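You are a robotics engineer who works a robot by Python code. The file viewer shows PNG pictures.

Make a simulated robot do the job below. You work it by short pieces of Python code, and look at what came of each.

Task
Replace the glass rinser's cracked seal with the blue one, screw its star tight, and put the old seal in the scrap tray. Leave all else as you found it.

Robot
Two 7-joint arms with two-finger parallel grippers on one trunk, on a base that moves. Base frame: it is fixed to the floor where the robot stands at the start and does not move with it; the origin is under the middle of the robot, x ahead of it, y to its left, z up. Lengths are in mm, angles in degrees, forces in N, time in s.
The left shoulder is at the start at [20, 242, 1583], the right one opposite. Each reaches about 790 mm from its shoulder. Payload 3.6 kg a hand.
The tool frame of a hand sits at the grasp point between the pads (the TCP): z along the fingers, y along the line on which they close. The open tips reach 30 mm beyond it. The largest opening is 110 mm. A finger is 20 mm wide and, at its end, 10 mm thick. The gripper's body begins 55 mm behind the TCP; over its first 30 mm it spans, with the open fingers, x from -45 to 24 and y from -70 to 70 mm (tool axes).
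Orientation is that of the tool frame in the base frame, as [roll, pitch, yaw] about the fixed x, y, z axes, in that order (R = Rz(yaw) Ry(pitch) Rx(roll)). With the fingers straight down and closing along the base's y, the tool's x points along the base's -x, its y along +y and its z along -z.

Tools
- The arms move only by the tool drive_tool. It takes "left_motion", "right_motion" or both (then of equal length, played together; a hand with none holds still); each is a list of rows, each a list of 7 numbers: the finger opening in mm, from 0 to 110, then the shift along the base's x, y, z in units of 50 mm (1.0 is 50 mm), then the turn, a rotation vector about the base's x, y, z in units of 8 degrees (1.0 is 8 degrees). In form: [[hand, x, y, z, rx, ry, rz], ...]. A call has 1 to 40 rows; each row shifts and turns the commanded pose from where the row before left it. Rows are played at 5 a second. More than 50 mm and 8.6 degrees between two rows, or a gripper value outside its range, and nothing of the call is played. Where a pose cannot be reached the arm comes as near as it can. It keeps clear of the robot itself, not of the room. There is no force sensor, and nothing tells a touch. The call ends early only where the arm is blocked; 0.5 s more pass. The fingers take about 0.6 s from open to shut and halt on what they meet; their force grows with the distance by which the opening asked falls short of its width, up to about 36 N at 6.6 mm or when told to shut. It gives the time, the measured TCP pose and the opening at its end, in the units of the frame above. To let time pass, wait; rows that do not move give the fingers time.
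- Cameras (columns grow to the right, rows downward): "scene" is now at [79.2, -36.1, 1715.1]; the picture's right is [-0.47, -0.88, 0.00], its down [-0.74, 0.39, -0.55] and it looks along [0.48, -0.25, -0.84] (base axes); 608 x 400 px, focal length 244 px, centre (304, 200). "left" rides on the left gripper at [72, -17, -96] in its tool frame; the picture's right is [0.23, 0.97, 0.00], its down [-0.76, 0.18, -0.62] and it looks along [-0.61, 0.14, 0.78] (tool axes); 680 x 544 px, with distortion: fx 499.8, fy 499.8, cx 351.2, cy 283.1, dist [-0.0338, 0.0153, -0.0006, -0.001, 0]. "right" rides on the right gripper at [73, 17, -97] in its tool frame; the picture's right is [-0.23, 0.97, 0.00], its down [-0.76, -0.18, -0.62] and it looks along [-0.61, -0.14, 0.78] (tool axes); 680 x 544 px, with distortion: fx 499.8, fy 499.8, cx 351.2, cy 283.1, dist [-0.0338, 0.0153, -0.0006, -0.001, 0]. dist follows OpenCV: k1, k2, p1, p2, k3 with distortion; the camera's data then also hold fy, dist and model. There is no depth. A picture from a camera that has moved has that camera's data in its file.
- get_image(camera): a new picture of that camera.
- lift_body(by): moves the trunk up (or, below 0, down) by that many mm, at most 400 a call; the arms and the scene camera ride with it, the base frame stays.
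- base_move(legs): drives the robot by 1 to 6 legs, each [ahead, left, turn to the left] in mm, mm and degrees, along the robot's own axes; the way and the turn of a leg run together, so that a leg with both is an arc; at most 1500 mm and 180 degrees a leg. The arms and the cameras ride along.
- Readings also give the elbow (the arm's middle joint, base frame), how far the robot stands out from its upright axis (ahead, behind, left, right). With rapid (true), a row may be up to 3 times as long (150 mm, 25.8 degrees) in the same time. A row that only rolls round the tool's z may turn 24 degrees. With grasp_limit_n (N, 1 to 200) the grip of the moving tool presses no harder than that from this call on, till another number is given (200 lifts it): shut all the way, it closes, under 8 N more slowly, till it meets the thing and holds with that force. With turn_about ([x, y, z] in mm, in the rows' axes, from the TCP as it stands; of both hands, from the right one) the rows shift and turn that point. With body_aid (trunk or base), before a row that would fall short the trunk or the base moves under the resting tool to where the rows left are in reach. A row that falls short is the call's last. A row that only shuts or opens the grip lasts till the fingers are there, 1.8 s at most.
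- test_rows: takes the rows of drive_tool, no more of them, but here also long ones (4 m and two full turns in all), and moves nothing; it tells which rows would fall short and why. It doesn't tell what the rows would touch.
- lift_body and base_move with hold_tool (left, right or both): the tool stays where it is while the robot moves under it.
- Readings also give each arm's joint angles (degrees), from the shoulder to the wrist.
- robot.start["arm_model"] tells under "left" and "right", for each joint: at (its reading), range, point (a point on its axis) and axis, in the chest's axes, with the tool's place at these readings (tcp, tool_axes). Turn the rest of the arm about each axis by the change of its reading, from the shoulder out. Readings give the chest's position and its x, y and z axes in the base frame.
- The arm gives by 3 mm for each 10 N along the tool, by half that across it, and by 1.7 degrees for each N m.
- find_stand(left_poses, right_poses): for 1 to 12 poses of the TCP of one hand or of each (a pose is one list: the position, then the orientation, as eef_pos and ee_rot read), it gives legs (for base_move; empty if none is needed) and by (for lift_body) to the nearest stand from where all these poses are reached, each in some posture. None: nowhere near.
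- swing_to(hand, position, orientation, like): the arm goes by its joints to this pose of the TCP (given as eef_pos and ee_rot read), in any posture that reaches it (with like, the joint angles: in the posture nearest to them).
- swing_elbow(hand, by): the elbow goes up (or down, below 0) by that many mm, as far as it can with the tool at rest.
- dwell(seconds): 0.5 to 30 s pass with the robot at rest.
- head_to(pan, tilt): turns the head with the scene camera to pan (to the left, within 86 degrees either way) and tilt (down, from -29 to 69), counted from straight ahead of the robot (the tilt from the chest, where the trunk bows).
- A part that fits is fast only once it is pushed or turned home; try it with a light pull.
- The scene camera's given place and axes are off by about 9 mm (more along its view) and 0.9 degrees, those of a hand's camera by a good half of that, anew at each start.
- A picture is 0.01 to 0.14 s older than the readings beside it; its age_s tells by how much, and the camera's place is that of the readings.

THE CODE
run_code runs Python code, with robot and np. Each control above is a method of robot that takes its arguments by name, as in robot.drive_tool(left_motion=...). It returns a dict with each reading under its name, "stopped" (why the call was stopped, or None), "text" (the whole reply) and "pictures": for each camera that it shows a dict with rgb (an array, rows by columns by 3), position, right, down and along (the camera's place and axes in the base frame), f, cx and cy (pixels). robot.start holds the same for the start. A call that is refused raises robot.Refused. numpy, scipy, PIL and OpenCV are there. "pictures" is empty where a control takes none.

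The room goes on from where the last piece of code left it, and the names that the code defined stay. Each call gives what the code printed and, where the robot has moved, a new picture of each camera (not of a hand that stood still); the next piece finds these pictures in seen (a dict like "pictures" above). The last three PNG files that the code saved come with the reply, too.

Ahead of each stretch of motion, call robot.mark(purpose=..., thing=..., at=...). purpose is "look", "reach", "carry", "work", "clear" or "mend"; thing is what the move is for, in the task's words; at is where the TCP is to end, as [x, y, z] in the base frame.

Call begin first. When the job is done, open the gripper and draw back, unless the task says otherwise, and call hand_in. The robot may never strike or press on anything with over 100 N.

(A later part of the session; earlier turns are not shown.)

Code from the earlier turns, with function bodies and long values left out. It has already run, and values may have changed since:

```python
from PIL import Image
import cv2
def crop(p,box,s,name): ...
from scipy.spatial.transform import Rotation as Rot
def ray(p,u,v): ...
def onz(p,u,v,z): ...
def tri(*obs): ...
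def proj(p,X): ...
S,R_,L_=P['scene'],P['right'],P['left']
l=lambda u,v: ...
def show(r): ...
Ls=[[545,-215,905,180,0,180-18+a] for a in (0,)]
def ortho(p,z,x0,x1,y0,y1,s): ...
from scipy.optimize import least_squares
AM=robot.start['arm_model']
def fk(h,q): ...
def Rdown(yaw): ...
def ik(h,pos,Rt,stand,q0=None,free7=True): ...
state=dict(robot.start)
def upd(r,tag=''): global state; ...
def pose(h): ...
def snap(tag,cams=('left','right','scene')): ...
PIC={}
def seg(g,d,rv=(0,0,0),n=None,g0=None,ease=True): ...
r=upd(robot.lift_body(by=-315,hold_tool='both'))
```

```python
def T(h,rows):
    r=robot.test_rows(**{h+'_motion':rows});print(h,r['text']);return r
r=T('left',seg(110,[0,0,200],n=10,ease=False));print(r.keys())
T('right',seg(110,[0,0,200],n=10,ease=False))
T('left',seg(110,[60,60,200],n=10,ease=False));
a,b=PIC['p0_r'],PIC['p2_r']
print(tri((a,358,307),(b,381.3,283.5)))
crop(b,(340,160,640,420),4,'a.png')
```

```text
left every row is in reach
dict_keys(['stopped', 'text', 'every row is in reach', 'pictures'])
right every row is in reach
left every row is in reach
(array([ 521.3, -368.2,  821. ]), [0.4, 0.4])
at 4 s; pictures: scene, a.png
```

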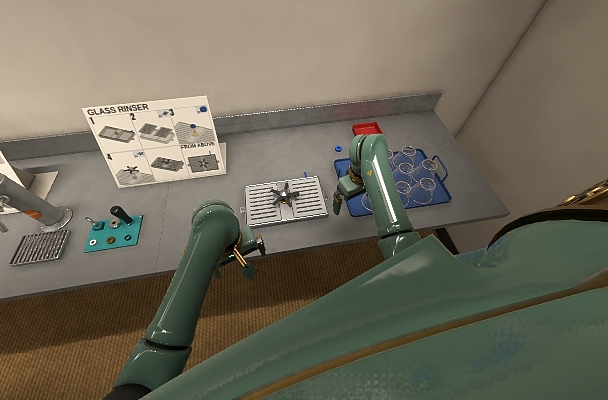

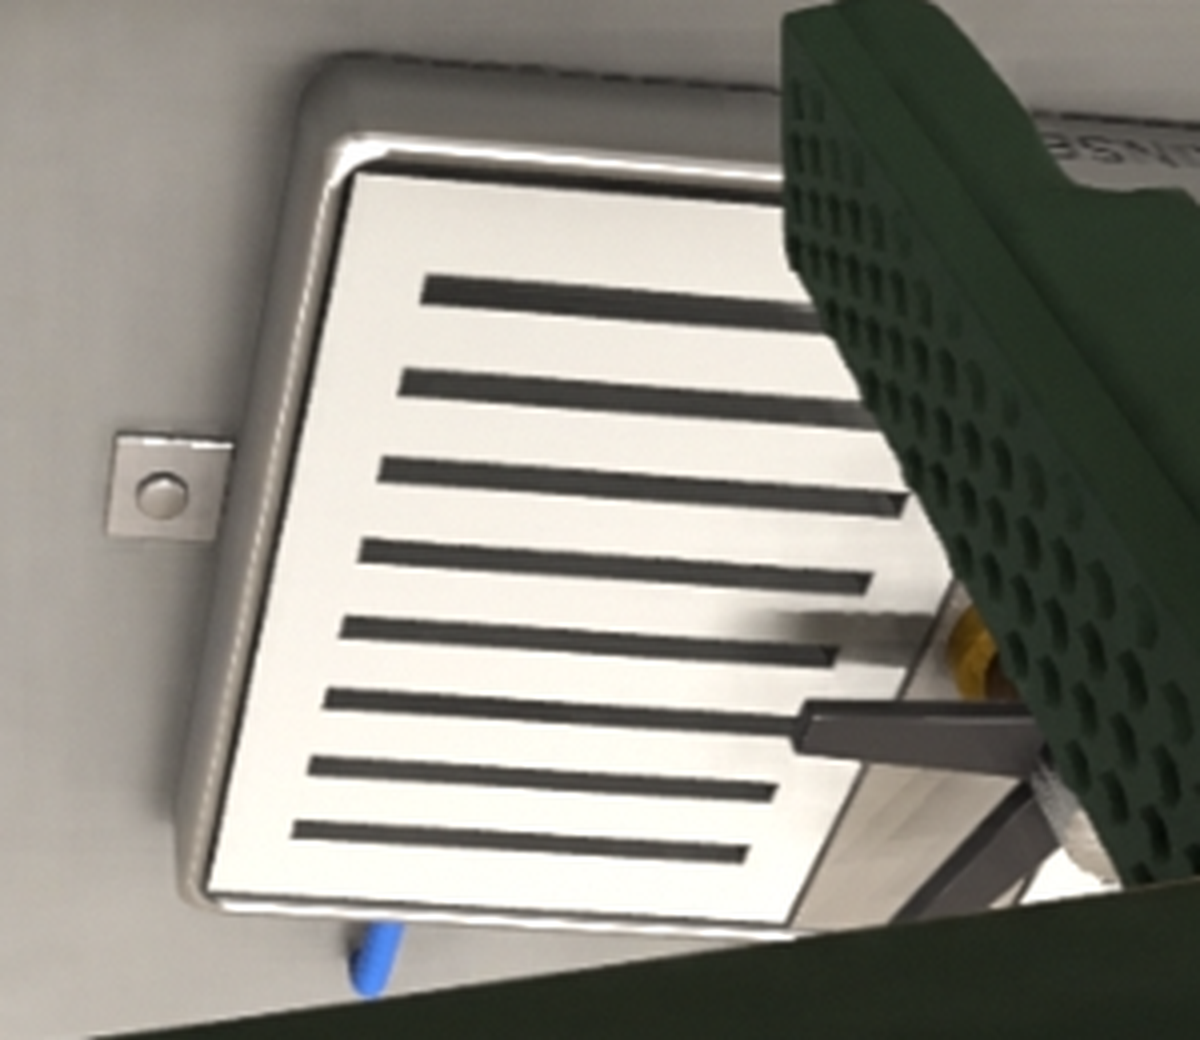

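```python
r=upd(robot.lift_body(by=-205,hold_tool='both'));print(r['text'])
```

```text
t 4.9 stopped None
  left [346.6, 5.5, 1019.1] [-180.0, 0.0, -180.0] gap 110.1 q [16.1, -5.9, -39.5, 88.2, 53.1, -130.7, 88.5] el [129.3, 191.1, 1172.2]
  right [363.0, -355.3, 1015.3] [-179.9, -0.1, 179.9] gap 109.9 q [7.3, 5.4, 15.6, 98.1, 133.6, 134.3, 114.9] el [88.8, -275.8, 1153.7]
time_s: 4.9
left_eef_pos: [346.6, 5.5, 1019.1]
left_ee_rot: [-180.0, 0.0, -180.0]
left_finger_gap: 110.1
left_joint angles: [16.1, -5.9, -39.5, 88.2, 53.1, -130.7, 88.5]
left_elbow: [129.3, 191.1, 1172.2]
left hand out of reach, approached as far as the arm can: row 1
right_eef_pos: [363.0, -355.3, 1015.3]
right_ee_rot: [-179.9, -0.1, 179.9]
right_finger_gap: 109.9
right_joint angles: [7.3, 5.4, 15.6, 98.1, 133.6, 134.3, 114.9]
right_elbow: [88.8, -275.8, 1153.7]
trunk travel left (down, up): [-571.0, 192.0]
robot x, y, heading: [-0.8, -1.8, -0.3]
stands out: [419.0, 281.0, 301.0, 425.0]
chest position: [3.1, -0.2, 1459.6]
chest axes: [[0.9999, 0.0, -0.0109], [0.0, 1.0, 0.0], [0.0109, 0.0, 0.9999]]
head pan, tilt: [-27.8, 56.8]
at 5 s; pictures: scene
```

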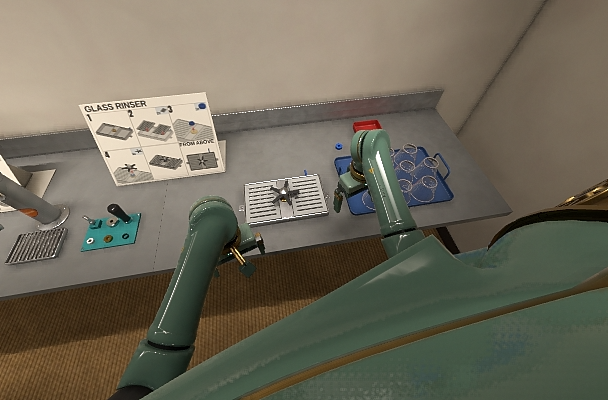

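```python
def loc(p,st):
    Rb=Rot.from_euler('z',st[2],degrees=True).as_matrix()
    return Rb.T@(np.array(p,float)-[st[0],st[1],0])+[0,0,state['chest position'][2]-st[3]]
def rowto(g,a,b,yaw=0): return [g,*((b-a)/50),0,0,yaw/8]
for st in [(135,-245,12,1267),(150,-245,8,1267),(160,-240,4,1270)]:
    print(st)
    a=pose('left')[0];b=loc([556,-218,1015],st);c=loc([556,-218,905],st);print(b,c)
    T('left',[rowto(60,a,b,-100),rowto(60,b,c,-110),rowto(30,c,c,150),rowto(30,c,c,140)])
    a=pose('right')[0];ps=[loc(p,st) for p in([556,-218,950],[556,-218,872],[556,-218,950],[720,-700,900],[715,-545,900],[715,-545,848])]
    rows=[]
    for p in ps: rows.append(rowto(50,a,p));a=p
    T('right',rows)
```

```text
(135, -245, 12, 1267)
[ 417.41375556  -61.12083661 1207.6       ] [ 417.41375556  -61.12083661 1097.6       ]
left every row is in reach
right right hand would fall short: row 1, 2, 3 (row 1: the arm would meet the other arm; short by 24.0 mm and 0.0 degrees; another posture of the arm reaches the last pose; with body_aid the robot looks for a place from which the rows are in reach)
(150, -245, 8, 1267)
[ 405.80650963  -29.76704113 1207.6       ] [ 405.80650963  -29.76704113 1097.6       ]
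left every row is in reach
right right hand would fall short: row 1, 2, 3, 4 (row 1: the arm would meet the other arm; short by 72.0 mm and 0.0 degrees; another posture of the arm reaches the last pose; with body_aid the robot looks for a place from which the rows are in reach)
(160, -240, 4, 1270)
[ 396.57000633   -5.6771545  1204.6       ] [ 396.57000633   -5.6771545  1094.6       ]
left every row is in reach
right right hand would fall short: row 1, 2, 3, 4 (row 1: the arm would meet the other arm; short by 99.0 mm and 0.0 degrees; another posture of the arm reaches the last pose; with body_aid the robot looks for a place from which the rows are in reach)
at 5 s; pictures: scene
```

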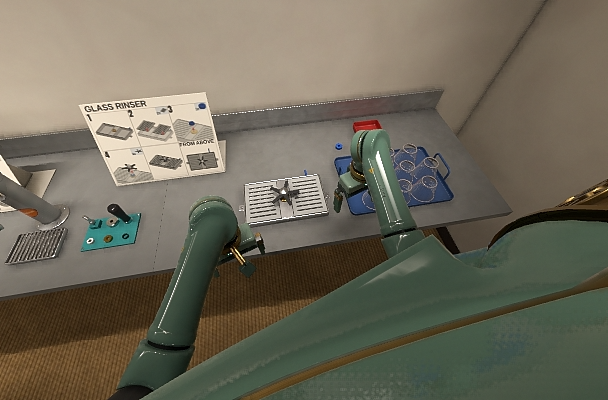

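```python
print(ik('right',pose('right')[0],Rdown(0),(0,0,0,1267),q0=state['right_joint angles']))
robot.mark(purpose='reach',thing='star of the glass rinser',at=[470,-168,1015])
r=upd(robot.swing_elbow(hand='left',by=70))
r=upd(robot.lift_body(by=-192,hold_tool='both'));print(r['text'])
```

```text
(array([ 22.,  48., -12., 117., 164., 164., 137.]), 2.4, array([ 126., -469., 1080.]))
 t 6.4 stopped None
  left [346.1, 5.7, 1018.7] [179.9, 0.0, -180.0] gap 110.1 q [44.1, 11.2, -78.7, 88.5, 78.9, -107.7, 107.5] el [239.9, 271.9, 1238.2]
  right [363.0, -355.2, 1014.9] [180.0, -0.1, 179.9] gap 109.9 q [7.3, 5.5, 15.5, 98.2, 133.5, 134.7, 114.9] el [88.8, -280.6, 1152.9]
 t 9.4 stopped None
  left [346.5, 5.0, 1019.2] [-180.0, 0.0, -180.0] gap 110.1 q [66.0, 14.1, -79.3, 109.2, 110.4, -126.8, 135.0] el [321.1, 290.7, 1163.3]
  right [363.2, -355.4, 1015.4] [180.0, -0.1, 179.9] gap 109.9 q [15.7, 43.7, -5.8, 119.7, 157.5, 164.1, 133.0] el [120.7, -454.5, 1087.8]
time_s: 9.4
left_eef_pos: [346.5, 5.0, 1019.2]
left_ee_rot: [-180.0, 0.0, -180.0]
left_finger_gap: 110.1
left_joint angles: [66.0, 14.1, -79.3, 109.2, 110.4, -126.8, 135.0]
left_elbow: [321.1, 290.7, 1163.3]
right_eef_pos: [363.2, -355.4, 1015.4]
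right_ee_rot: [180.0, -0.1, 179.9]
right_finger_gap: 109.9
right_joint angles: [15.7, 43.7, -5.8, 119.7, 157.5, 164.1, 133.0]
right_elbow: [120.7, -454.5, 1087.8]
right hand out of reach, approached as far as the arm can: row 1
trunk travel left (down, up): [-415.0, 348.0]
robot x, y, heading: [-0.8, -1.8, -0.3]
stands out: [422.0, 281.0, 347.0, 532.0]
chest position: [23.4, 0.7, 1303.3]
chest axes: [[0.998, 0.0, -0.0635], [0.0, 1.0, 0.0002], [0.0635, -0.0002, 0.998]]
head pan, tilt: [-27.8, 56.8]
at 9 s; pictures: scene
```

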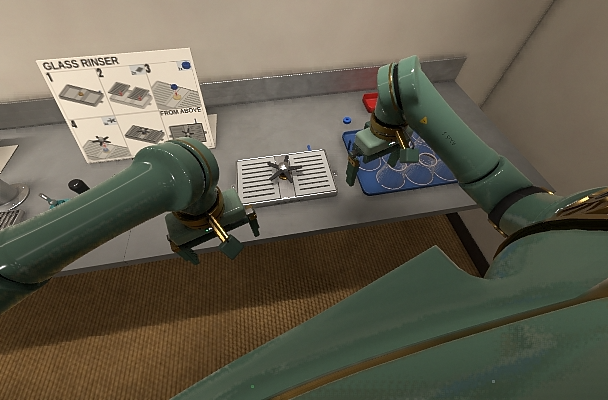

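```python
o=snap('p3');S3=o['scene']
for uv in[(180,398),(250,355),(330,307),(435,247),(484,277)]:
    print(uv,onz(S3,*uv,820).round(),onz(S3,*uv,400).round())
print('edge',[round(float(onz(S3,*uv,820)@[.952,-.306,0])) for uv in[(40,277),(280,237),(470,205)]])
crop(S3,(225,80,480,260),5,'b.png');crop(S3,(30,40,230,170),6,'a.png')
f=lambda u,v:(S3,225+u/5,80+v/5)
print('seal',onz(S3,347,120,828),'star',onz(S3,283,166,895))
def ik2(h,pos,Rt,st,q0=None):
    Rb=Rot.from_euler('z',st[2],degrees=True).as_matrix()
    C=Rb@np.array(state['chest axes']).T;c=Rb@np.array(state['chest position'])+[st[0],st[1],st[3]]
    q,e,el=ik(h,C.T@(np.array(pos)-c),C.T@Rt,(0,0,0,0),q0=q0 or state[h+'_joint angles'])
    return q,e,(C@el+c).round()
for st in[(135,-245,12,0),(135,-245,12,-30),(125,-250,12,-30)]:
    print(st)
    print(' L',ik2('left',[556,-218,905],Rdown(0),st))
    for p in([556,-218,872],[715,-545,848],[720,-700,880]): print(' R',ik2('right',p,Rdown(0),st))
```

```text
(180, 398) [166. 209. 820.] [205. 377. 400.]
(250, 355) [169.  62. 820.] [210. 129. 400.]
(330, 307) [ 171. -138.  820.] [ 213. -207.  400.]
(435, 247) [ 168. -463.  820.] [ 208. -755.  400.]
(484, 277) [  51. -514.  820.] [  12. -840.  400.]
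edge [397, 402, 407]
seal [ 702.32369061 -532.59357663  828.        ] star [ 552.93813711 -201.46830192  895.        ]
(135, -245, 12, 0)
 L (array([  59.,   -2.,  -81.,   70.,   87., -105.,   92.]), 0.0, array([ 387.,   15., 1128.]))
 R (array([ 26.,   0., -35.,  86., 146., 130., 181.]), 0.0, array([ 361., -427., 1023.]))
 R (array([ 36.,  20.,  -0.,  55., 162., 108., 146.]), 0.0, array([ 428., -539., 1071.]))
 R (array([ 46.,  32.,  10.,  34., 164., 101., 129.]), 0.0, array([ 456., -596., 1128.]))
(135, -245, 12, -30)
 L (array([  61.,   -1.,  -80.,   74.,   91., -110.,   96.]), 0.0, array([ 393.,   21., 1108.]))
 R (array([ 28.,   2., -37.,  90., 144., 139., 178.]), 0.0, array([ 374., -434.,  998.]))
 R (array([ 36.,  22.,  -1.,  61., 160., 116., 144.]), 0.0, array([ 425., -547., 1042.]))
 R (array([ 44.,  34.,   8.,  43., 164., 110., 127.]), 0.0, array([ 447., -606., 1095.]))
(125, -250, 12, -30)
 L (array([  62.,   -2.,  -79.,   72.,   91., -109.,   94.]), 0.0, array([ 385.,   15., 1112.]))
 R (array([ 30.,   1., -36.,  87., 144., 137., 178.]), 0.0, array([ 368., -431., 1002.]))
 R (array([ 38.,  21.,  -1.,  57., 160., 114., 144.]), 0.0, array([ 426., -546., 1048.]))
 R (array([ 47.,  33.,   7.,  38., 164., 107., 128.]), 0.0, array([ 449., -605., 1105.]))
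at 9 s; pictures: b.png, a.png
```

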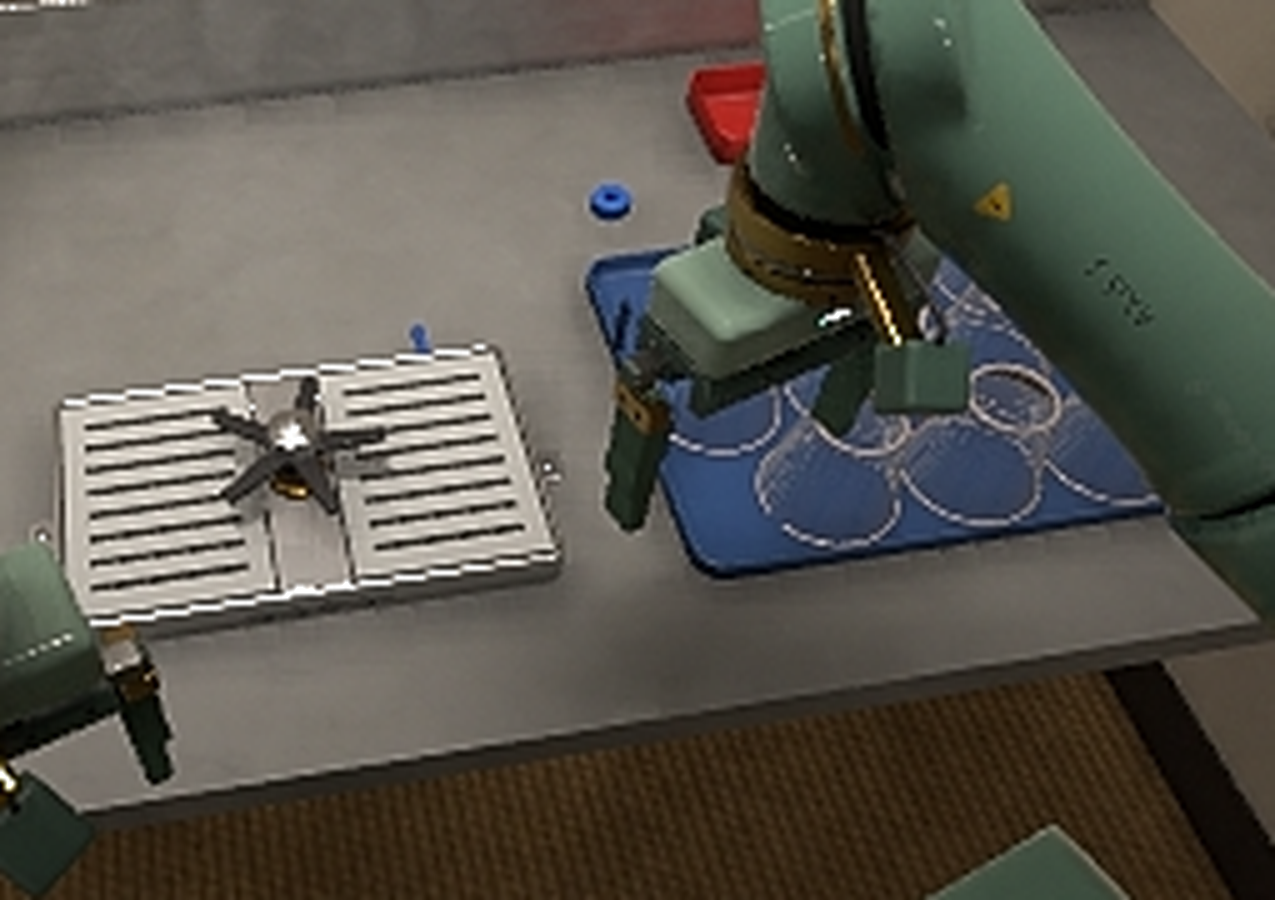

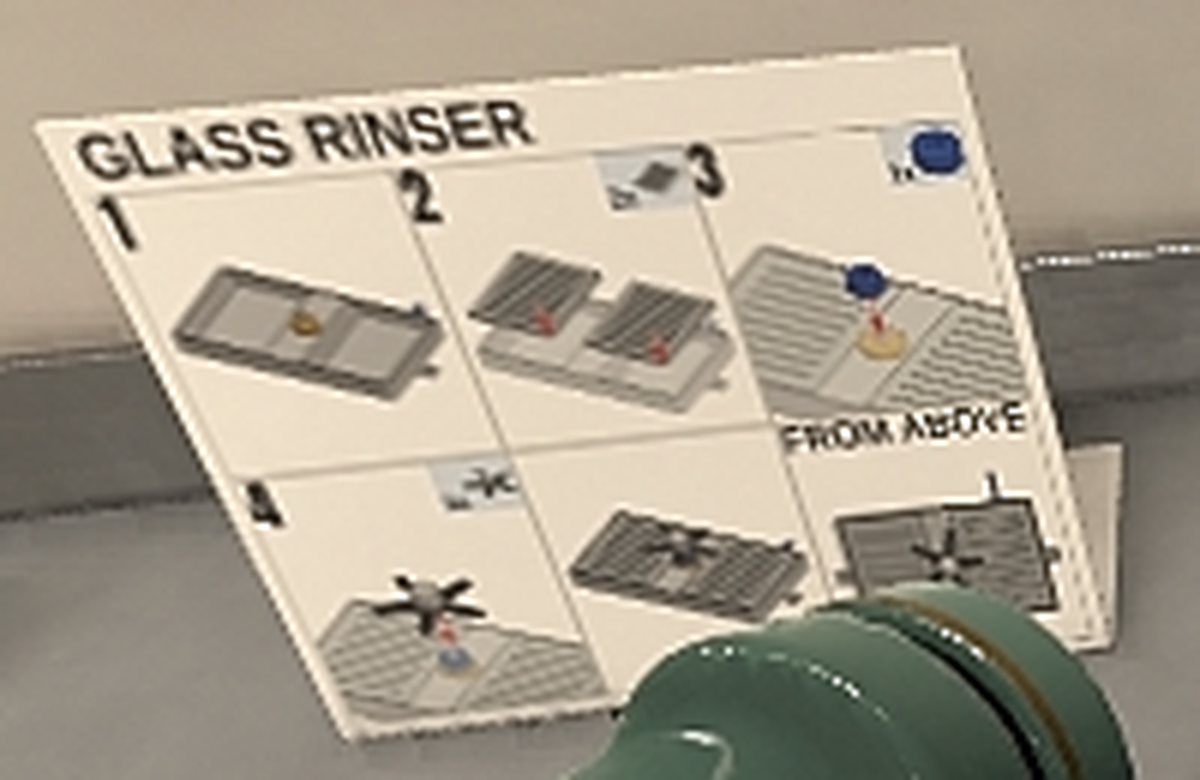

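```python
robot.mark(purpose='reach',thing='star of the glass rinser',at=[479,-162,1019])
r=upd(robot.base_move(legs=[[113,-253,12.3]]));print(r['text'])
o=snap('p4')
```

```text
t 11.7 stopped None
  left [480.2, -165.0, 1018.5] [179.9, -0.1, -167.7] gap 110.1 q [65.9, 14.1, -79.3, 109.2, 110.3, -126.8, 134.9] el [394.1, 107.7, 1164.9]
  right [572.6, -513.5, 1013.6] [179.9, -0.1, -167.7] gap 109.9 q [15.6, 43.7, -5.8, 119.7, 157.4, 164.1, 133.1] el [352.6, -662.7, 1088.6]
time_s: 11.7
left_eef_pos: [480.2, -165.0, 1018.5]
left_ee_rot: [179.9, -0.1, -167.7]
left_finger_gap: 110.1
left_joint angles: [65.9, 14.1, -79.3, 109.2, 110.3, -126.8, 134.9]
left_elbow: [394.1, 107.7, 1164.9]
right_eef_pos: [572.6, -513.5, 1013.6]
right_ee_rot: [179.9, -0.1, -167.7]
right_finger_gap: 109.9
right_joint angles: [15.6, 43.7, -5.8, 119.7, 157.4, 164.1, 133.1]
right_elbow: [352.6, -662.7, 1088.6]
trunk travel left (down, up): [-417.0, 346.0]
robot x, y, heading: [143.0, -241.7, 12.7]
stands out: [422.0, 315.0, 346.0, 533.0]
chest position: [166.4, -240.1, 1303.4]
chest axes: [[0.975, 0.213, -0.064], [-0.2133, 0.977, 0.0012], [0.0628, 0.0124, 0.9979]]
head pan, tilt: [-27.8, 56.8]
at 12 s; pictures: scene, right, left
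```

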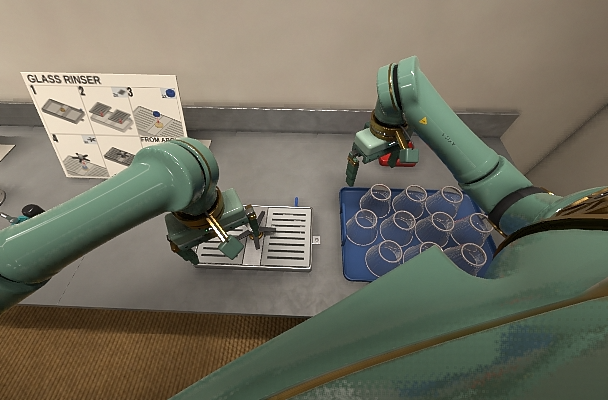

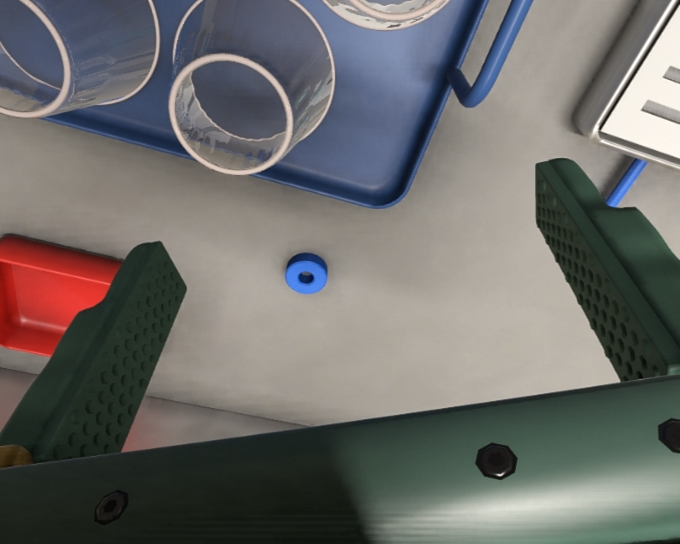

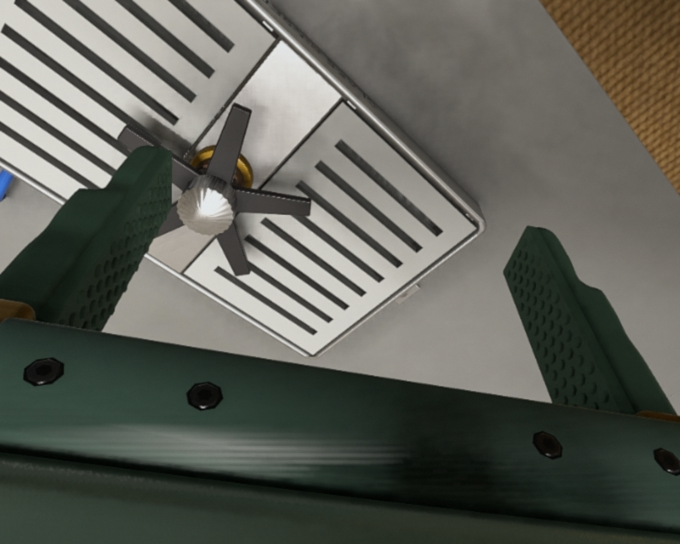

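```python
L4,R4=PIC['p4_l'],PIC['p4_r']
crop(L4,(110,90,330,290),6,'a.png');crop(R4,(270,235,345,310),12,'b.png')
im=Image.new('RGB',(1400,700))
for i,(p,b) in enumerate([(L4,(120,130,190,235)),(L4,(490,210,560,315)),(R4,(125,225,195,330)),(R4,(520,145,590,250))]):
    a=np.clip((p['rgb']/255.)**.6*255,0,255).astype('u1')
    im.paste(Image.fromarray(a).crop(b).resize((350,525),Image.LANCZOS),(350*i,0))
im.save('c.png')
for p in(L4,R4):
    print(p['R'].T@(p['position']-p['tcp']),[(p['R'].T@p[k]).round(4) for k in('right','down','along')])
    for y in(-55,55):
        for x in(-10,10): print(x,y,proj(p,p['tcp']+p['R']@[x,y,30]).round(1))
```

```text
[ 73.49991277 -16.49303126 -95.90079636] [array([0.2274, 0.9738, 0.0012]), array([-0.7604,  0.1783, -0.6244]), array([-0.6083,  0.1411,  0.7811])]
-10 -55 [156.1 206.9]
10 -55 [155.5 142.5]
-10 55 [509.9 275.7]
10 55 [538.1 223.6]
[ 73.19617261  18.24125097 -97.14070763] [array([-2.274e-01,  9.738e-01, -4.000e-04]), array([-0.7612, -0.178 , -0.6235]), array([-0.6073, -0.1415,  0.7818])]
-10 -55 [188. 274.]
10 -55 [159.6 222.1]
-10 55 [538.8 205.8]
10 55 [538.6 141.9]
at 12 s; pictures: a.png, b.png, c.png
```

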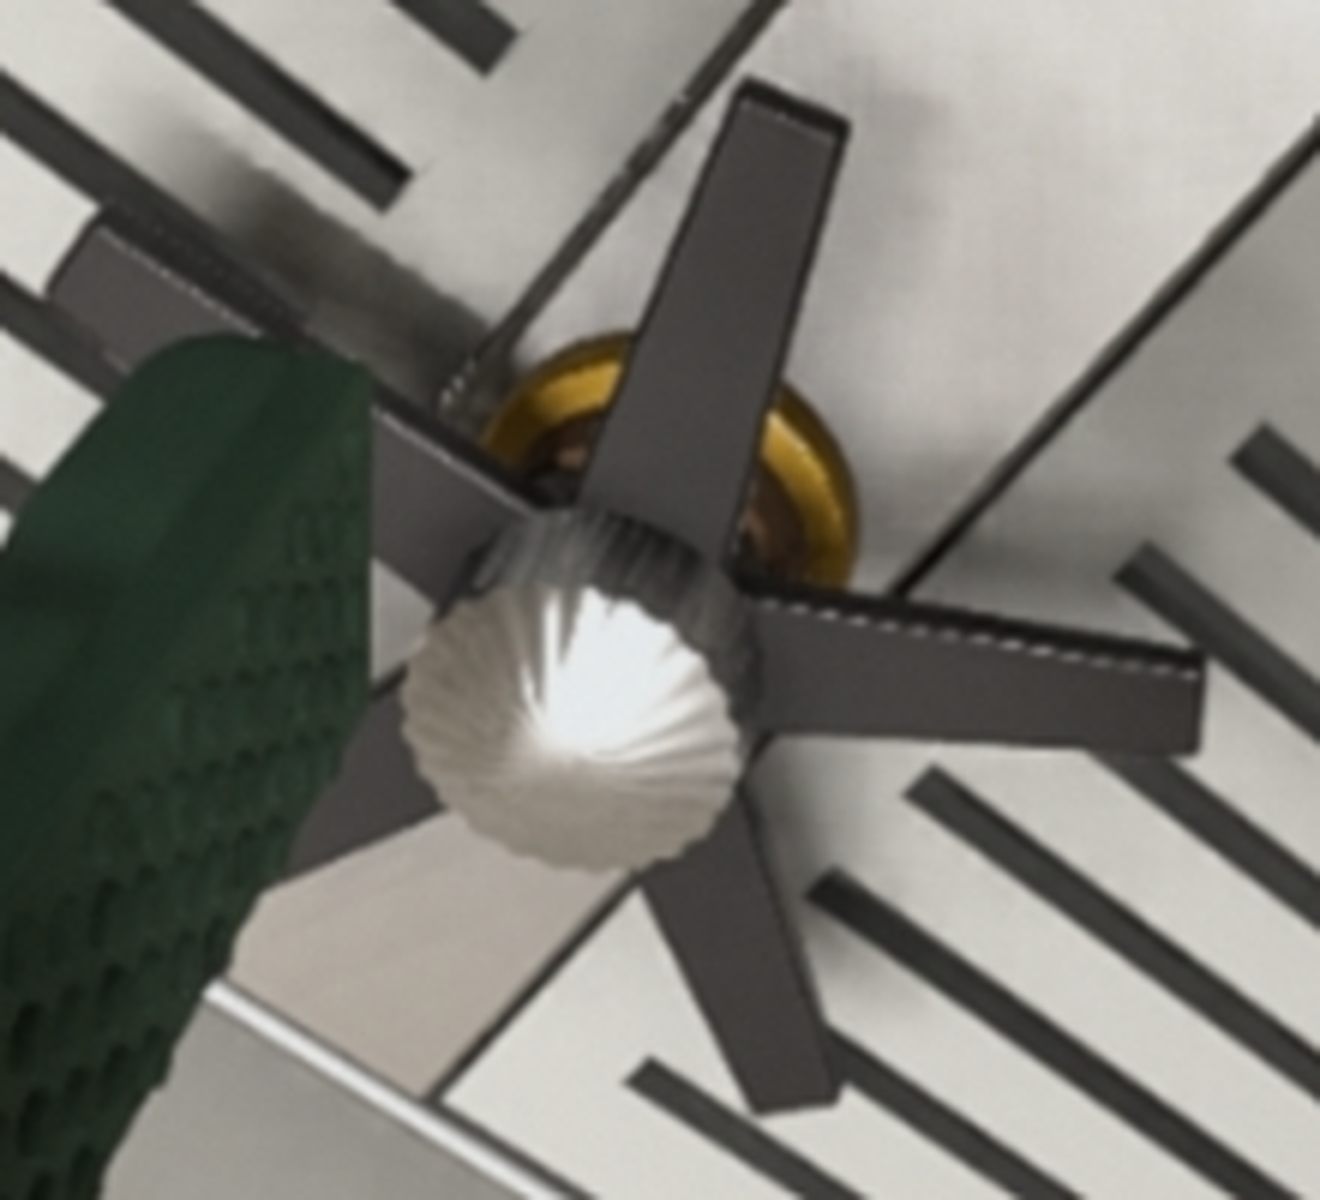

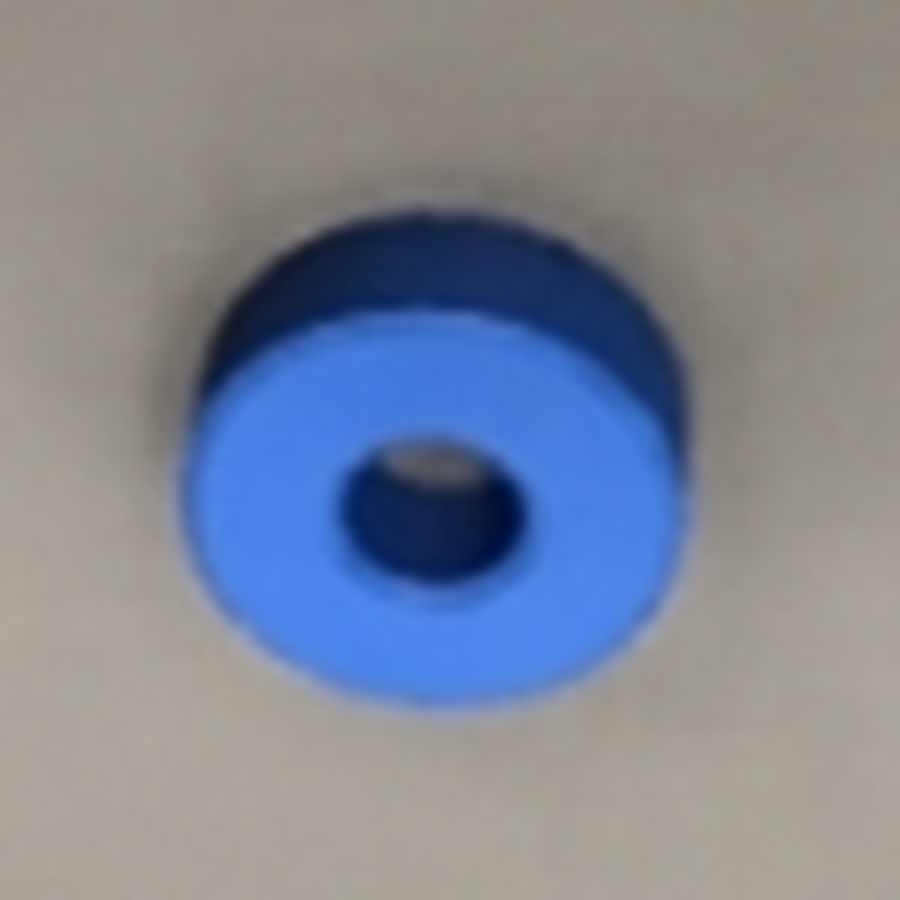

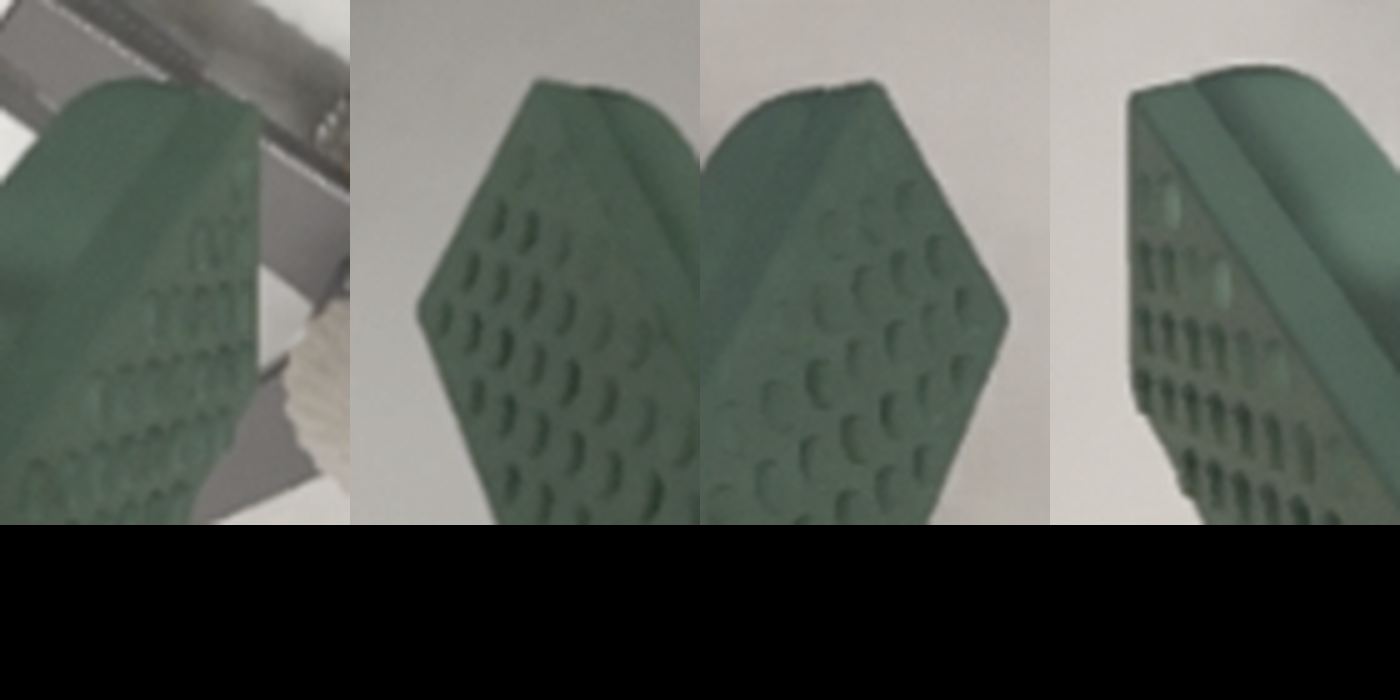

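```python
print(robot.get_image(camera='left').keys())
for k,p in PIC.items():
    if p['cam']!='scene': print(k,(p['R'].T@(p['position']-p['tcp'])).round(1),(p['R'].T@p['along']).round(4))
L0,R0,R2,L2=PIC['p0_l'],PIC['p0_r'],PIC['p2_r'],PIC['p2_l']
c4=lambda u,v:(L4,110+u/6-.5,90+v/6-.5)
print('apex',tri(c4(562,757),(R0,340+765/4-.5,220+598/4-.5)))
print('tipA',tri(c4(790,117),(R0,340+742/4-.5,220+372/4-.5)))
print('tipB',tri(c4(75,257),(R0,340+523/4-.5,220+524/4-.5)))
print('tipC',tri(c4(1198,715),(R0,340+975/4-.5,220+453/4-.5)))
print('tipD',tri(c4(798,1108),(R0,340+880/4-.5,220+635/4-.5)))
print('slot3',tri(c4(500,55),(R0,340+597/4-.5,220+362/4-.5)))
print('slot4',tri(c4(398,192),(R0,340+578/4-.5,220+416/4-.5)))
```

```text
dict_keys(['stopped', 'text', 'taken', 'pictures'])
p0_l [ 72.  -16.5 -97.2] [-0.6058  0.1405  0.7831]
p0_r [ 73.1  16.8 -95.8] [-0.6081 -0.1393  0.7816]
p1_l [ 72.3 -17.2 -96.7] [-0.6073  0.1418  0.7817]
p1_r [ 72.2  16.7 -96.7] [-0.6088 -0.1392  0.781 ]
p2_l [ 72.1 -17.1 -96.7] [-0.6063  0.1416  0.7825]
p2_r [ 73.3  18.  -97.2] [-0.6084 -0.1393  0.7813]
p3_l [ 72.2 -17.2 -96.8] [-0.6065  0.1415  0.7824]
p3_r [ 73.2  18.3 -97.1] [-0.6084 -0.1403  0.781 ]
p4_l [ 73.5 -16.5 -95.9] [-0.6083  0.1411  0.7811]
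p4_r [ 73.2  18.2 -97.1] [-0.6073 -0.1415  0.7818]
apex (array([ 567.7, -211.9,  892.4]), [4.3, 4.3])
tipA (array([ 512.6, -211.8,  874.7]), [3.8, 3.8])
tipB (array([ 552.1, -263.3,  871.4]), [4.4, 4.4])
tipC (array([ 545.8, -161.6,  880.2]), [3.2, 3.2])
tipD (array([ 606.9, -180.3,  877.9]), [3.8, 3.8])
slot3 (array([ 531.4, -238.6,  843.5]), [3.8, 3.8])
slot4 (array([ 548.2, -244.1,  843.3]), [4.0, 4.0])
at 12 s; pictures: none, as the robot has not moved
```

```python
CMD={h:pose(h) for h in('left','right')}
p,Rm=pose('left')
rows=seg(80,np.array([545,-205,985])-p,[0,0,-130],n=8,g0=110)
T('left',rows+seg(60,[20,-8,-35],[0,0,-130],n=8)+seg(60,[0,0,-40]))
robot.mark(purpose='reach',thing='star of the glass rinser',at=[565,-213,908])
try:
    upd(robot.drive_tool(left_motion=rows));snap('p5',('left',))
except robot.Refused as e: print('refused',e)
```

```text
left every row is in reach
refused row 1 steps farther than a row can; nothing moved
at 12 s; pictures: scene
```

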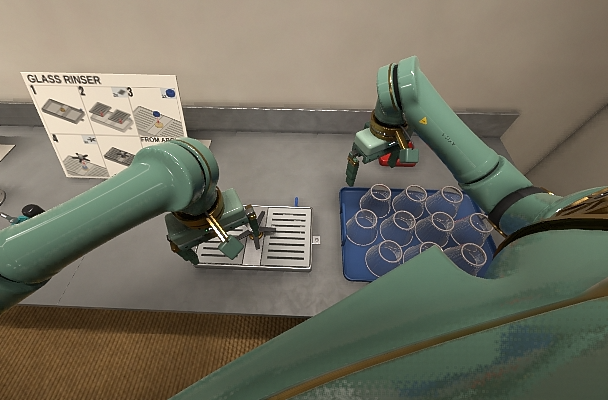

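```python
rows=seg(80,np.array([545,-205,985])-p,[0,0,-130],n=16,g0=110)
print(np.abs(np.array(rows)[:,6]).max()*8)
upd(robot.drive_tool(left_motion=rows));snap('p5',('left',));
```

```text
8.552631578947368
 t 15.4 stopped None
  left [543.9, -201.9, 986.2] [-180.0, 0.0, 62.2] gap 79.9 q [52.3, -1.1, -63.2, 86.7, 97.3, -138.4, -7.4] el [378.3, 22.1, 1105.9]
  right [570.9, -511.9, 1016.8] [179.9, 0.0, -167.7] gap 109.9 q [15.6, 43.7, -5.8, 119.8, 157.5, 164.1, 133.1] el [352.6, -662.7, 1088.6]
at 15 s; pictures: scene, left
```

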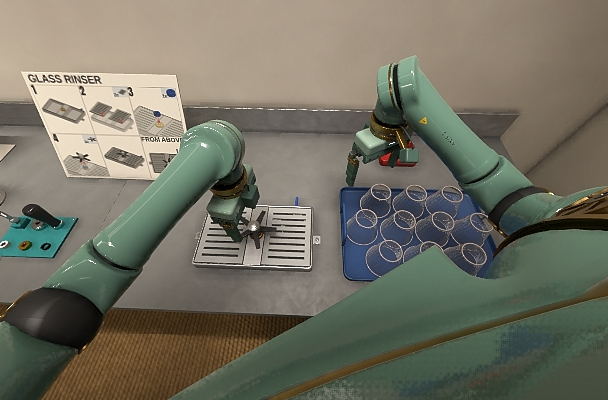

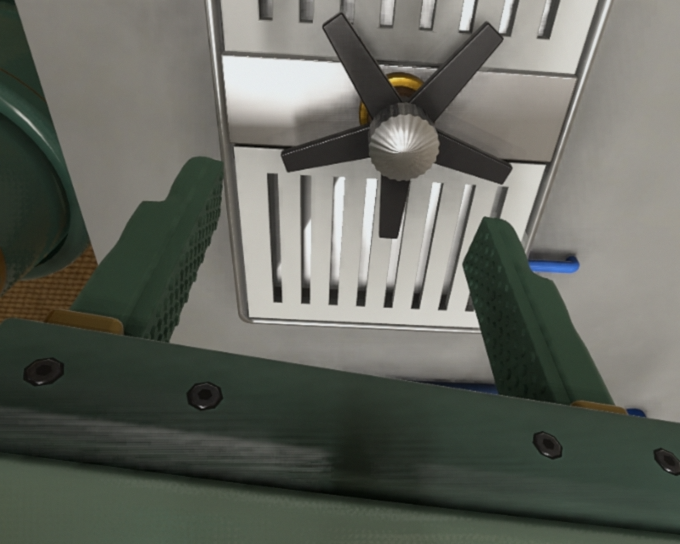

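```python
L5=PIC['p5_l']
crop(L5,(260,0,540,330),4,'a.png');crop(L4,(150,20,490,360),4,'b.png')
print(L5['R'].T@(L5['position']-L5['tcp']))
```

```text
[ 71.89823509 -18.01121294 -96.4       ]
at 15 s; pictures: a.png, b.png
```

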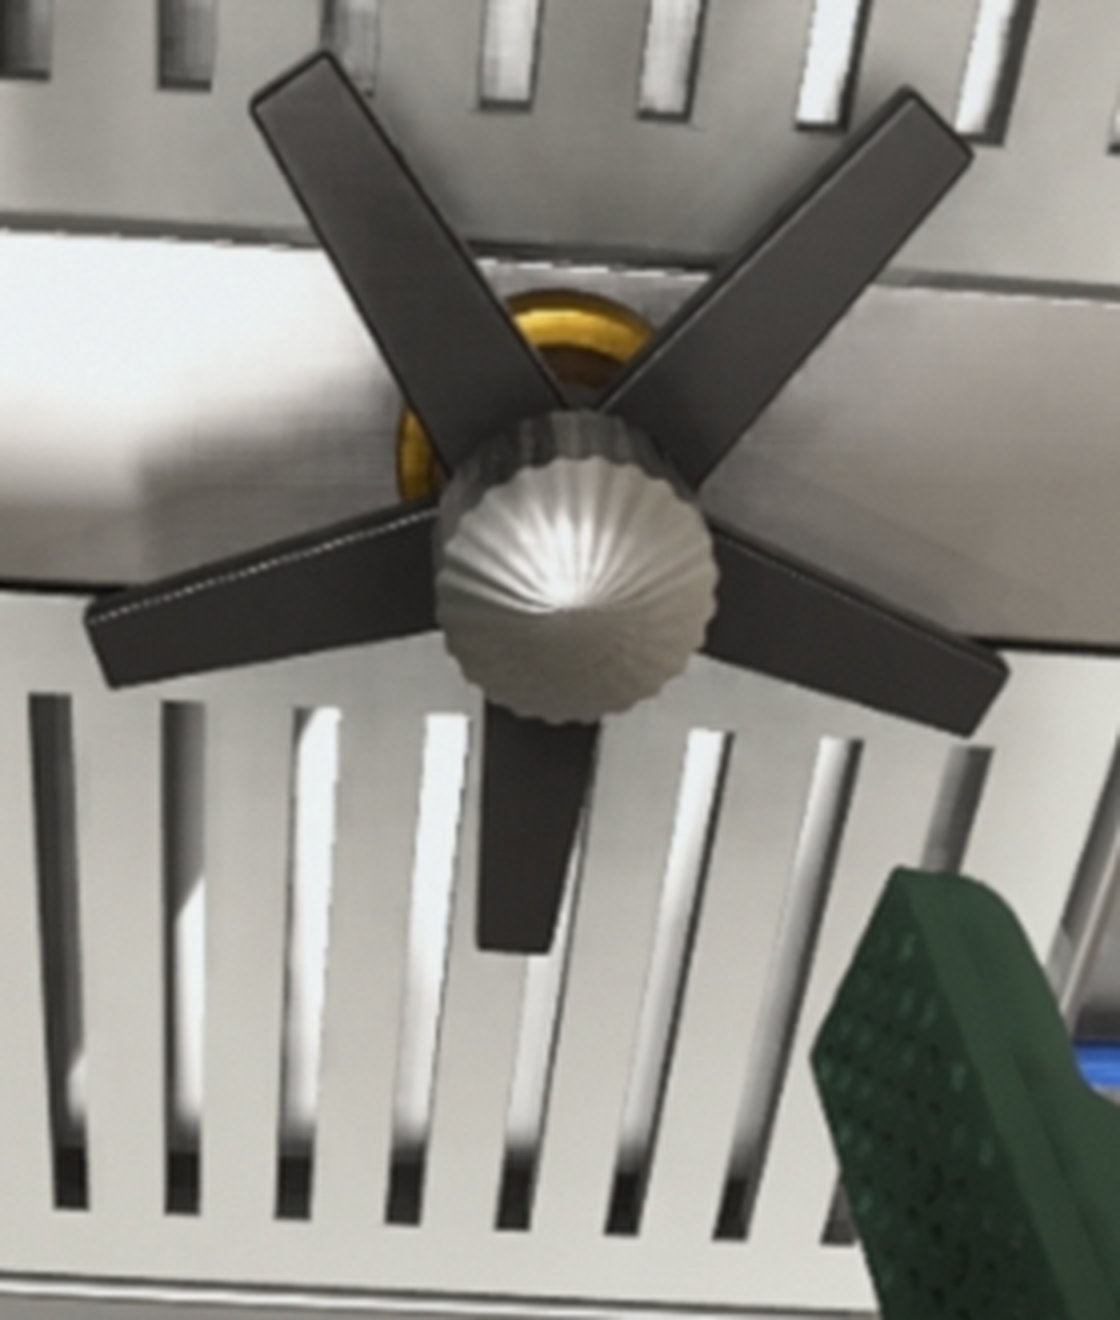

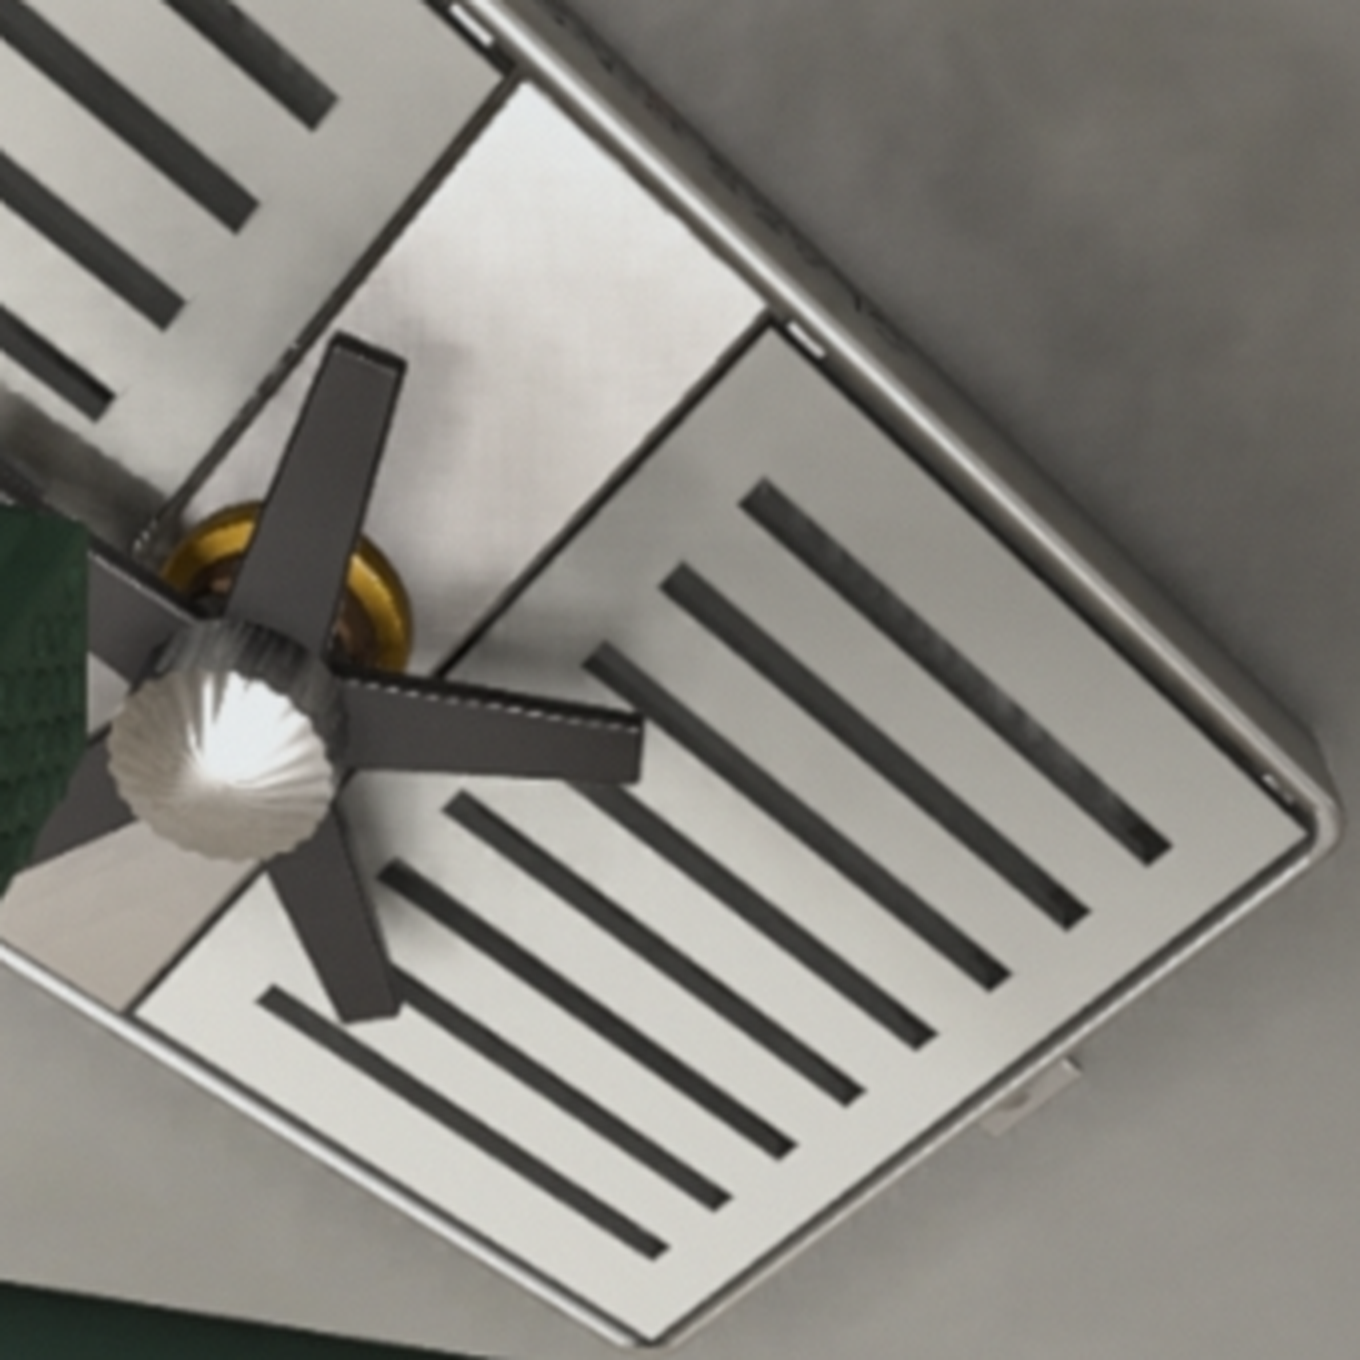

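```python
OBS={}
def add(key,x0,y0,s,d):
    OBS.setdefault(key,{}).update({k:(x0+u/s-.5,y0+v/s-.5) for k,(u,v) in d.items()})
add('p5_l',260,0,4,dict(C=(289,86),D=(940,128),E=(989,706),B=(513,952),A=(100,655),X=(572,608),Ri1=(50,694),Ri2=(184,702),Ri3=(317,708),Ri4=(448,714),Ri6=(711,731),Ri7=(842,739),Ri8=(972,747),Ro1=(72,1210),Ro2=(183,1215),Ro3=(293,1219),Ro4=(403,1224),Ro5=(512,1230),Ro6=(621,1235),Ro7=(729,1240),Ro8=(837,1245),Li1=(22,79),Li2=(185,90),Li4=(505,111),Li5=(665,121),Li6=(821,131),Li7=(978,144),Fpp=(894,866),Fmp=(809,1055)))
add('p4_l',150,20,4,dict(Ri1=(326,115),Ri2=(248,219),Ri3=(175,317),Ri4=(106,409),Li1=(751,491),Li2=(671,574),Li3=(593,653),Li5=(453,800),Li6=(387,868),Li8=(266,993),Lo1=(1161,856),Lo2=(1079,921),Lo3=(1001,983),Lo4=(927,1042),Lo5=(855,1099),Lo6=(788,1152),Lo7=(723,1204),Lo8=(661,1254)))
add('p4_l',110,90,6,dict(A=(790,120),B=(75,257),C=(1198,715),D=(798,1108),X=(562,757)))
add('p4_l',0,0,1,dict(Fpm=(171.6,150.6),Fmm=(171.6,207.6),Fpp=(527.4,225.8),Fmp=(503,272.4)))
add('p4_r',0,0,1,dict(Fpm=(161,241),Fmm=(187.2,289),Fpp=(535.6,163.6),Fmp=(535.9,221)))
add('p0_r',340,220,4,dict(Ro1=(243,217),Ro2=(232,279),Ro3=(221,338),Ro4=(211,394),Ro5=(201,447),Ro6=(191,498),Ro7=(182,546),Ro8=(174,592),Ri1=(637,245),Ri2=(617,305),Ri3=(597,362),Ri4=(578,416),Ri5=(560,467),Ri7=(526,566),Ri8=(511,611),A=(742,372),B=(523,524),C=(975,455),D=(880,635),E=(620,672)))
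add('p2_r',340,160,4,dict(Ro1=(424,288),Ro2=(402,380),Ro3=(380,468),Ro4=(361,549),Ro5=(342,626),Ro6=(325,698),Ro7=(309,765),Ro8=(293,829),Ri3=(905,506),Ri4=(868,584),Ri5=(835,657),Ri7=(775,793),Ri8=(747,854),B=(808,733)))
add('p0_l',0,70,4,dict(Ri1=(131,341),Ri2=(116,411),Ri3=(101,476),Ri4=(88,541),Lo1=(896,694),Lo2=(866,749),Lo3=(837,802),Lo4=(810,852),Lo5=(785,900),Lo6=(760,946),Lo7=(736,992),Lo8=(714,1036)))
NOM={}
for h,s in(('left',-1),('right',1)):
    ps=[p for p in PIC.values() if p['cam']==h]
    M=np.mean([p['R'].T@np.array([p['right'],p['down'],p['along']]).T for p in ps],0);U,_,V=np.linalg.svd(M)
    NOM[h]=(np.array([72.6,17.2*s,-96.7]),U@V)
G0=dict(cx=565,cy=-213,psi=-18,zg=843,pitch=18,n0=0,t0=0,ti=35,to=120,rs=53,zs=876,a0=180,za=893,w=8.5)
def mpt(g,k):
    if k=='X': return np.array([g['cx'],g['cy'],g['za']])
    if k in 'ABCDE':
        a=np.radians(g['a0']+dict(A=0,B=72,E=144,D=216,C=288)[k]);return np.array([g['cx']+g['rs']*np.cos(a),g['cy']+g['rs']*np.sin(a),g['zs']])
    n=g['n0']+(int(k[2])-4.5)*g['pitch'];t=g['t0']+(1 if k[0]=='L' else -1)*g['t'+k[1]];a=np.radians(g['psi'])
    return np.array([g['cx']+n*np.cos(a)-t*np.sin(a),g['cy']+n*np.sin(a)+t*np.cos(a),g['zg']])
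def toolpose(p):
    # mean of the TCP reading and of the TCP that the camera's place implies
    c,M=NOM[p['cam']];Rc=np.array([p['right'],p['down'],p['along']]).T@M.T
    Rm=Rot.from_matrix([Rc,p['R']]).mean().as_matrix()
    return (p['tcp']+p['position']-Rm@c)/2,Rm
def mk(p,t,Rm,mnt):
    c,M=NOM[p['cam']];C=Rm@Rot.from_rotvec(np.radians(mnt[3:])).as_matrix()@M
    q=dict(p);q.update(position=t+Rm@(c+mnt[:3]),right=C[:,0],down=C[:,1],along=C[:,2],tcp=t,R=Rm);return q
def BA(verbose=True):
    global G,MNT,CAL,BAS
    keys=list(OBS);gk=list(G0);TP={k:toolpose(PIC[k]) for k in keys};ng=len(gk)
    def unpack(x):
        g=dict(zip(gk,x[:ng]));m={'left':x[ng:ng+6],'right':x[ng+6:ng+12]};off=x[ng+12:ng+16];cams={}
        for i,k in enumerate(keys):
            e=x[ng+16+6*i:ng+22+6*i];t,Rm=TP[k];t=t+e[:3];Rm=Rot.from_rotvec(np.radians(e[3:])).as_matrix()@Rm
            if k[:2] in('p0','p1','p2','p3') and k[2]=='_':
                Z=Rot.from_euler('z',off[3],degrees=True).as_matrix();t=Z@t+off[:3];Rm=Z@Rm
            cams[k]=mk(PIC[k],t,Rm,m[PIC[k]['cam']])
        return g,m,off,cams
    def f(x):
        g,m,off,cams=unpack(x);r=[]
        for k in keys:
            c=cams[k]
            for n,uv in OBS[k].items():
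                if n[0]=='F':
                    X=c['tcp']+c['R']@[g['w']*(1 if n[1]=='p' else -1),c['gap']/2*(1 if n[2]=='p' else -1),30];sg=1.0
                else: X=mpt(g,n);sg=.5 if len(n)>1 else .8
                r+=list((proj(c,X)-uv)/sg)
        for h in m: r+=list(m[h][:3]/3)+list(m[h][3:]/.35)
        r+=list(off/[4,4,1.5,.4])+list((x[ng+16:].reshape(-1,6)/[.7,.7,.7,.08,.08,.08]).ravel())
        return np.array(r)
    s=least_squares(f,np.r_[[G0[k] for k in gk],np.zeros(16+6*len(keys))],loss='soft_l1',f_scale=2)
    G,MNT,off,CAL=unpack(s.x);sd=np.sqrt(np.diag(np.linalg.inv(s.jac.T@s.jac)));BAS=s
    print('rms',np.sqrt(np.mean(s.fun**2)).round(2),'max',np.abs(s.fun).max().round(1))
    print({k:(round(float(G[k]),1),round(float(sd[i]),1)) for i,k in enumerate(gk)})
    print({h:MNT[h].round(2) for h in MNT},sd[ng:ng+12].round(2),off.round(2))
    for i,k in enumerate(keys): print(k,s.x[ng+16+6*i:ng+22+6*i].round(2),CAL[k]['tcp'].round(1))
def cal(p): return mk(p,*toolpose(p),MNT[p['cam']])
BA()
```

```text
rms 0.45 max 2.7
{'cx': (563.3, 0.6), 'cy': (-212.8, 0.6), 'psi': (-18.1, 0.1), 'zg': (845.0, 1.1), 'pitch': (17.9, 0.1), 'n0': (0.1, 0.2), 't0': (0.0, 0.1), 'ti': (37.5, 0.1), 'to': (128.8, 0.4), 'rs': (54.9, 0.2), 'zs': (875.0, 1.0), 'a0': (179.9, 0.2), 'za': (893.9, 1.1), 'w': (9.4, 0.1)}
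{'left': array([ 6.34, -0.38, -8.19,  0.24, -0.11,  0.15]), 'right': array([ 4.78,  2.16,  1.58, -0.11,  0.1 ,  0.05])} [0.34 0.41 0.37 0.11 0.1  0.12 0.38 0.48 0.42 0.14 0.14 0.12] [-0.28 -0.56 -0.01  0.02]
p5_l [ 0.54  0.64  0.04 -0.02 -0.01 -0.  ] [ 543.9 -201.4  986.1]
p4_l [-0.52 -0.62 -0.03 -0.    0.02 -0.02] [ 479.2 -165.4 1018.1]
p4_r [-0.  0.  0. -0.  0.  0.] [ 572.2 -513.1 1013.8]
p0_r [-0.06 -0.14  0.11 -0.   -0.01 -0.02] [ 263.  -316.3 1109.5]
p2_r [-0.03  0.62 -0.19 -0.    0.01  0.03] [ 362.6 -354.7 1015.3]
p0_l [ 0.07 -0.47  0.07 -0.03 -0.   -0.01] [ 348.1    5.  1117.7]
at 15 s; pictures: none, as the robot has not moved
```

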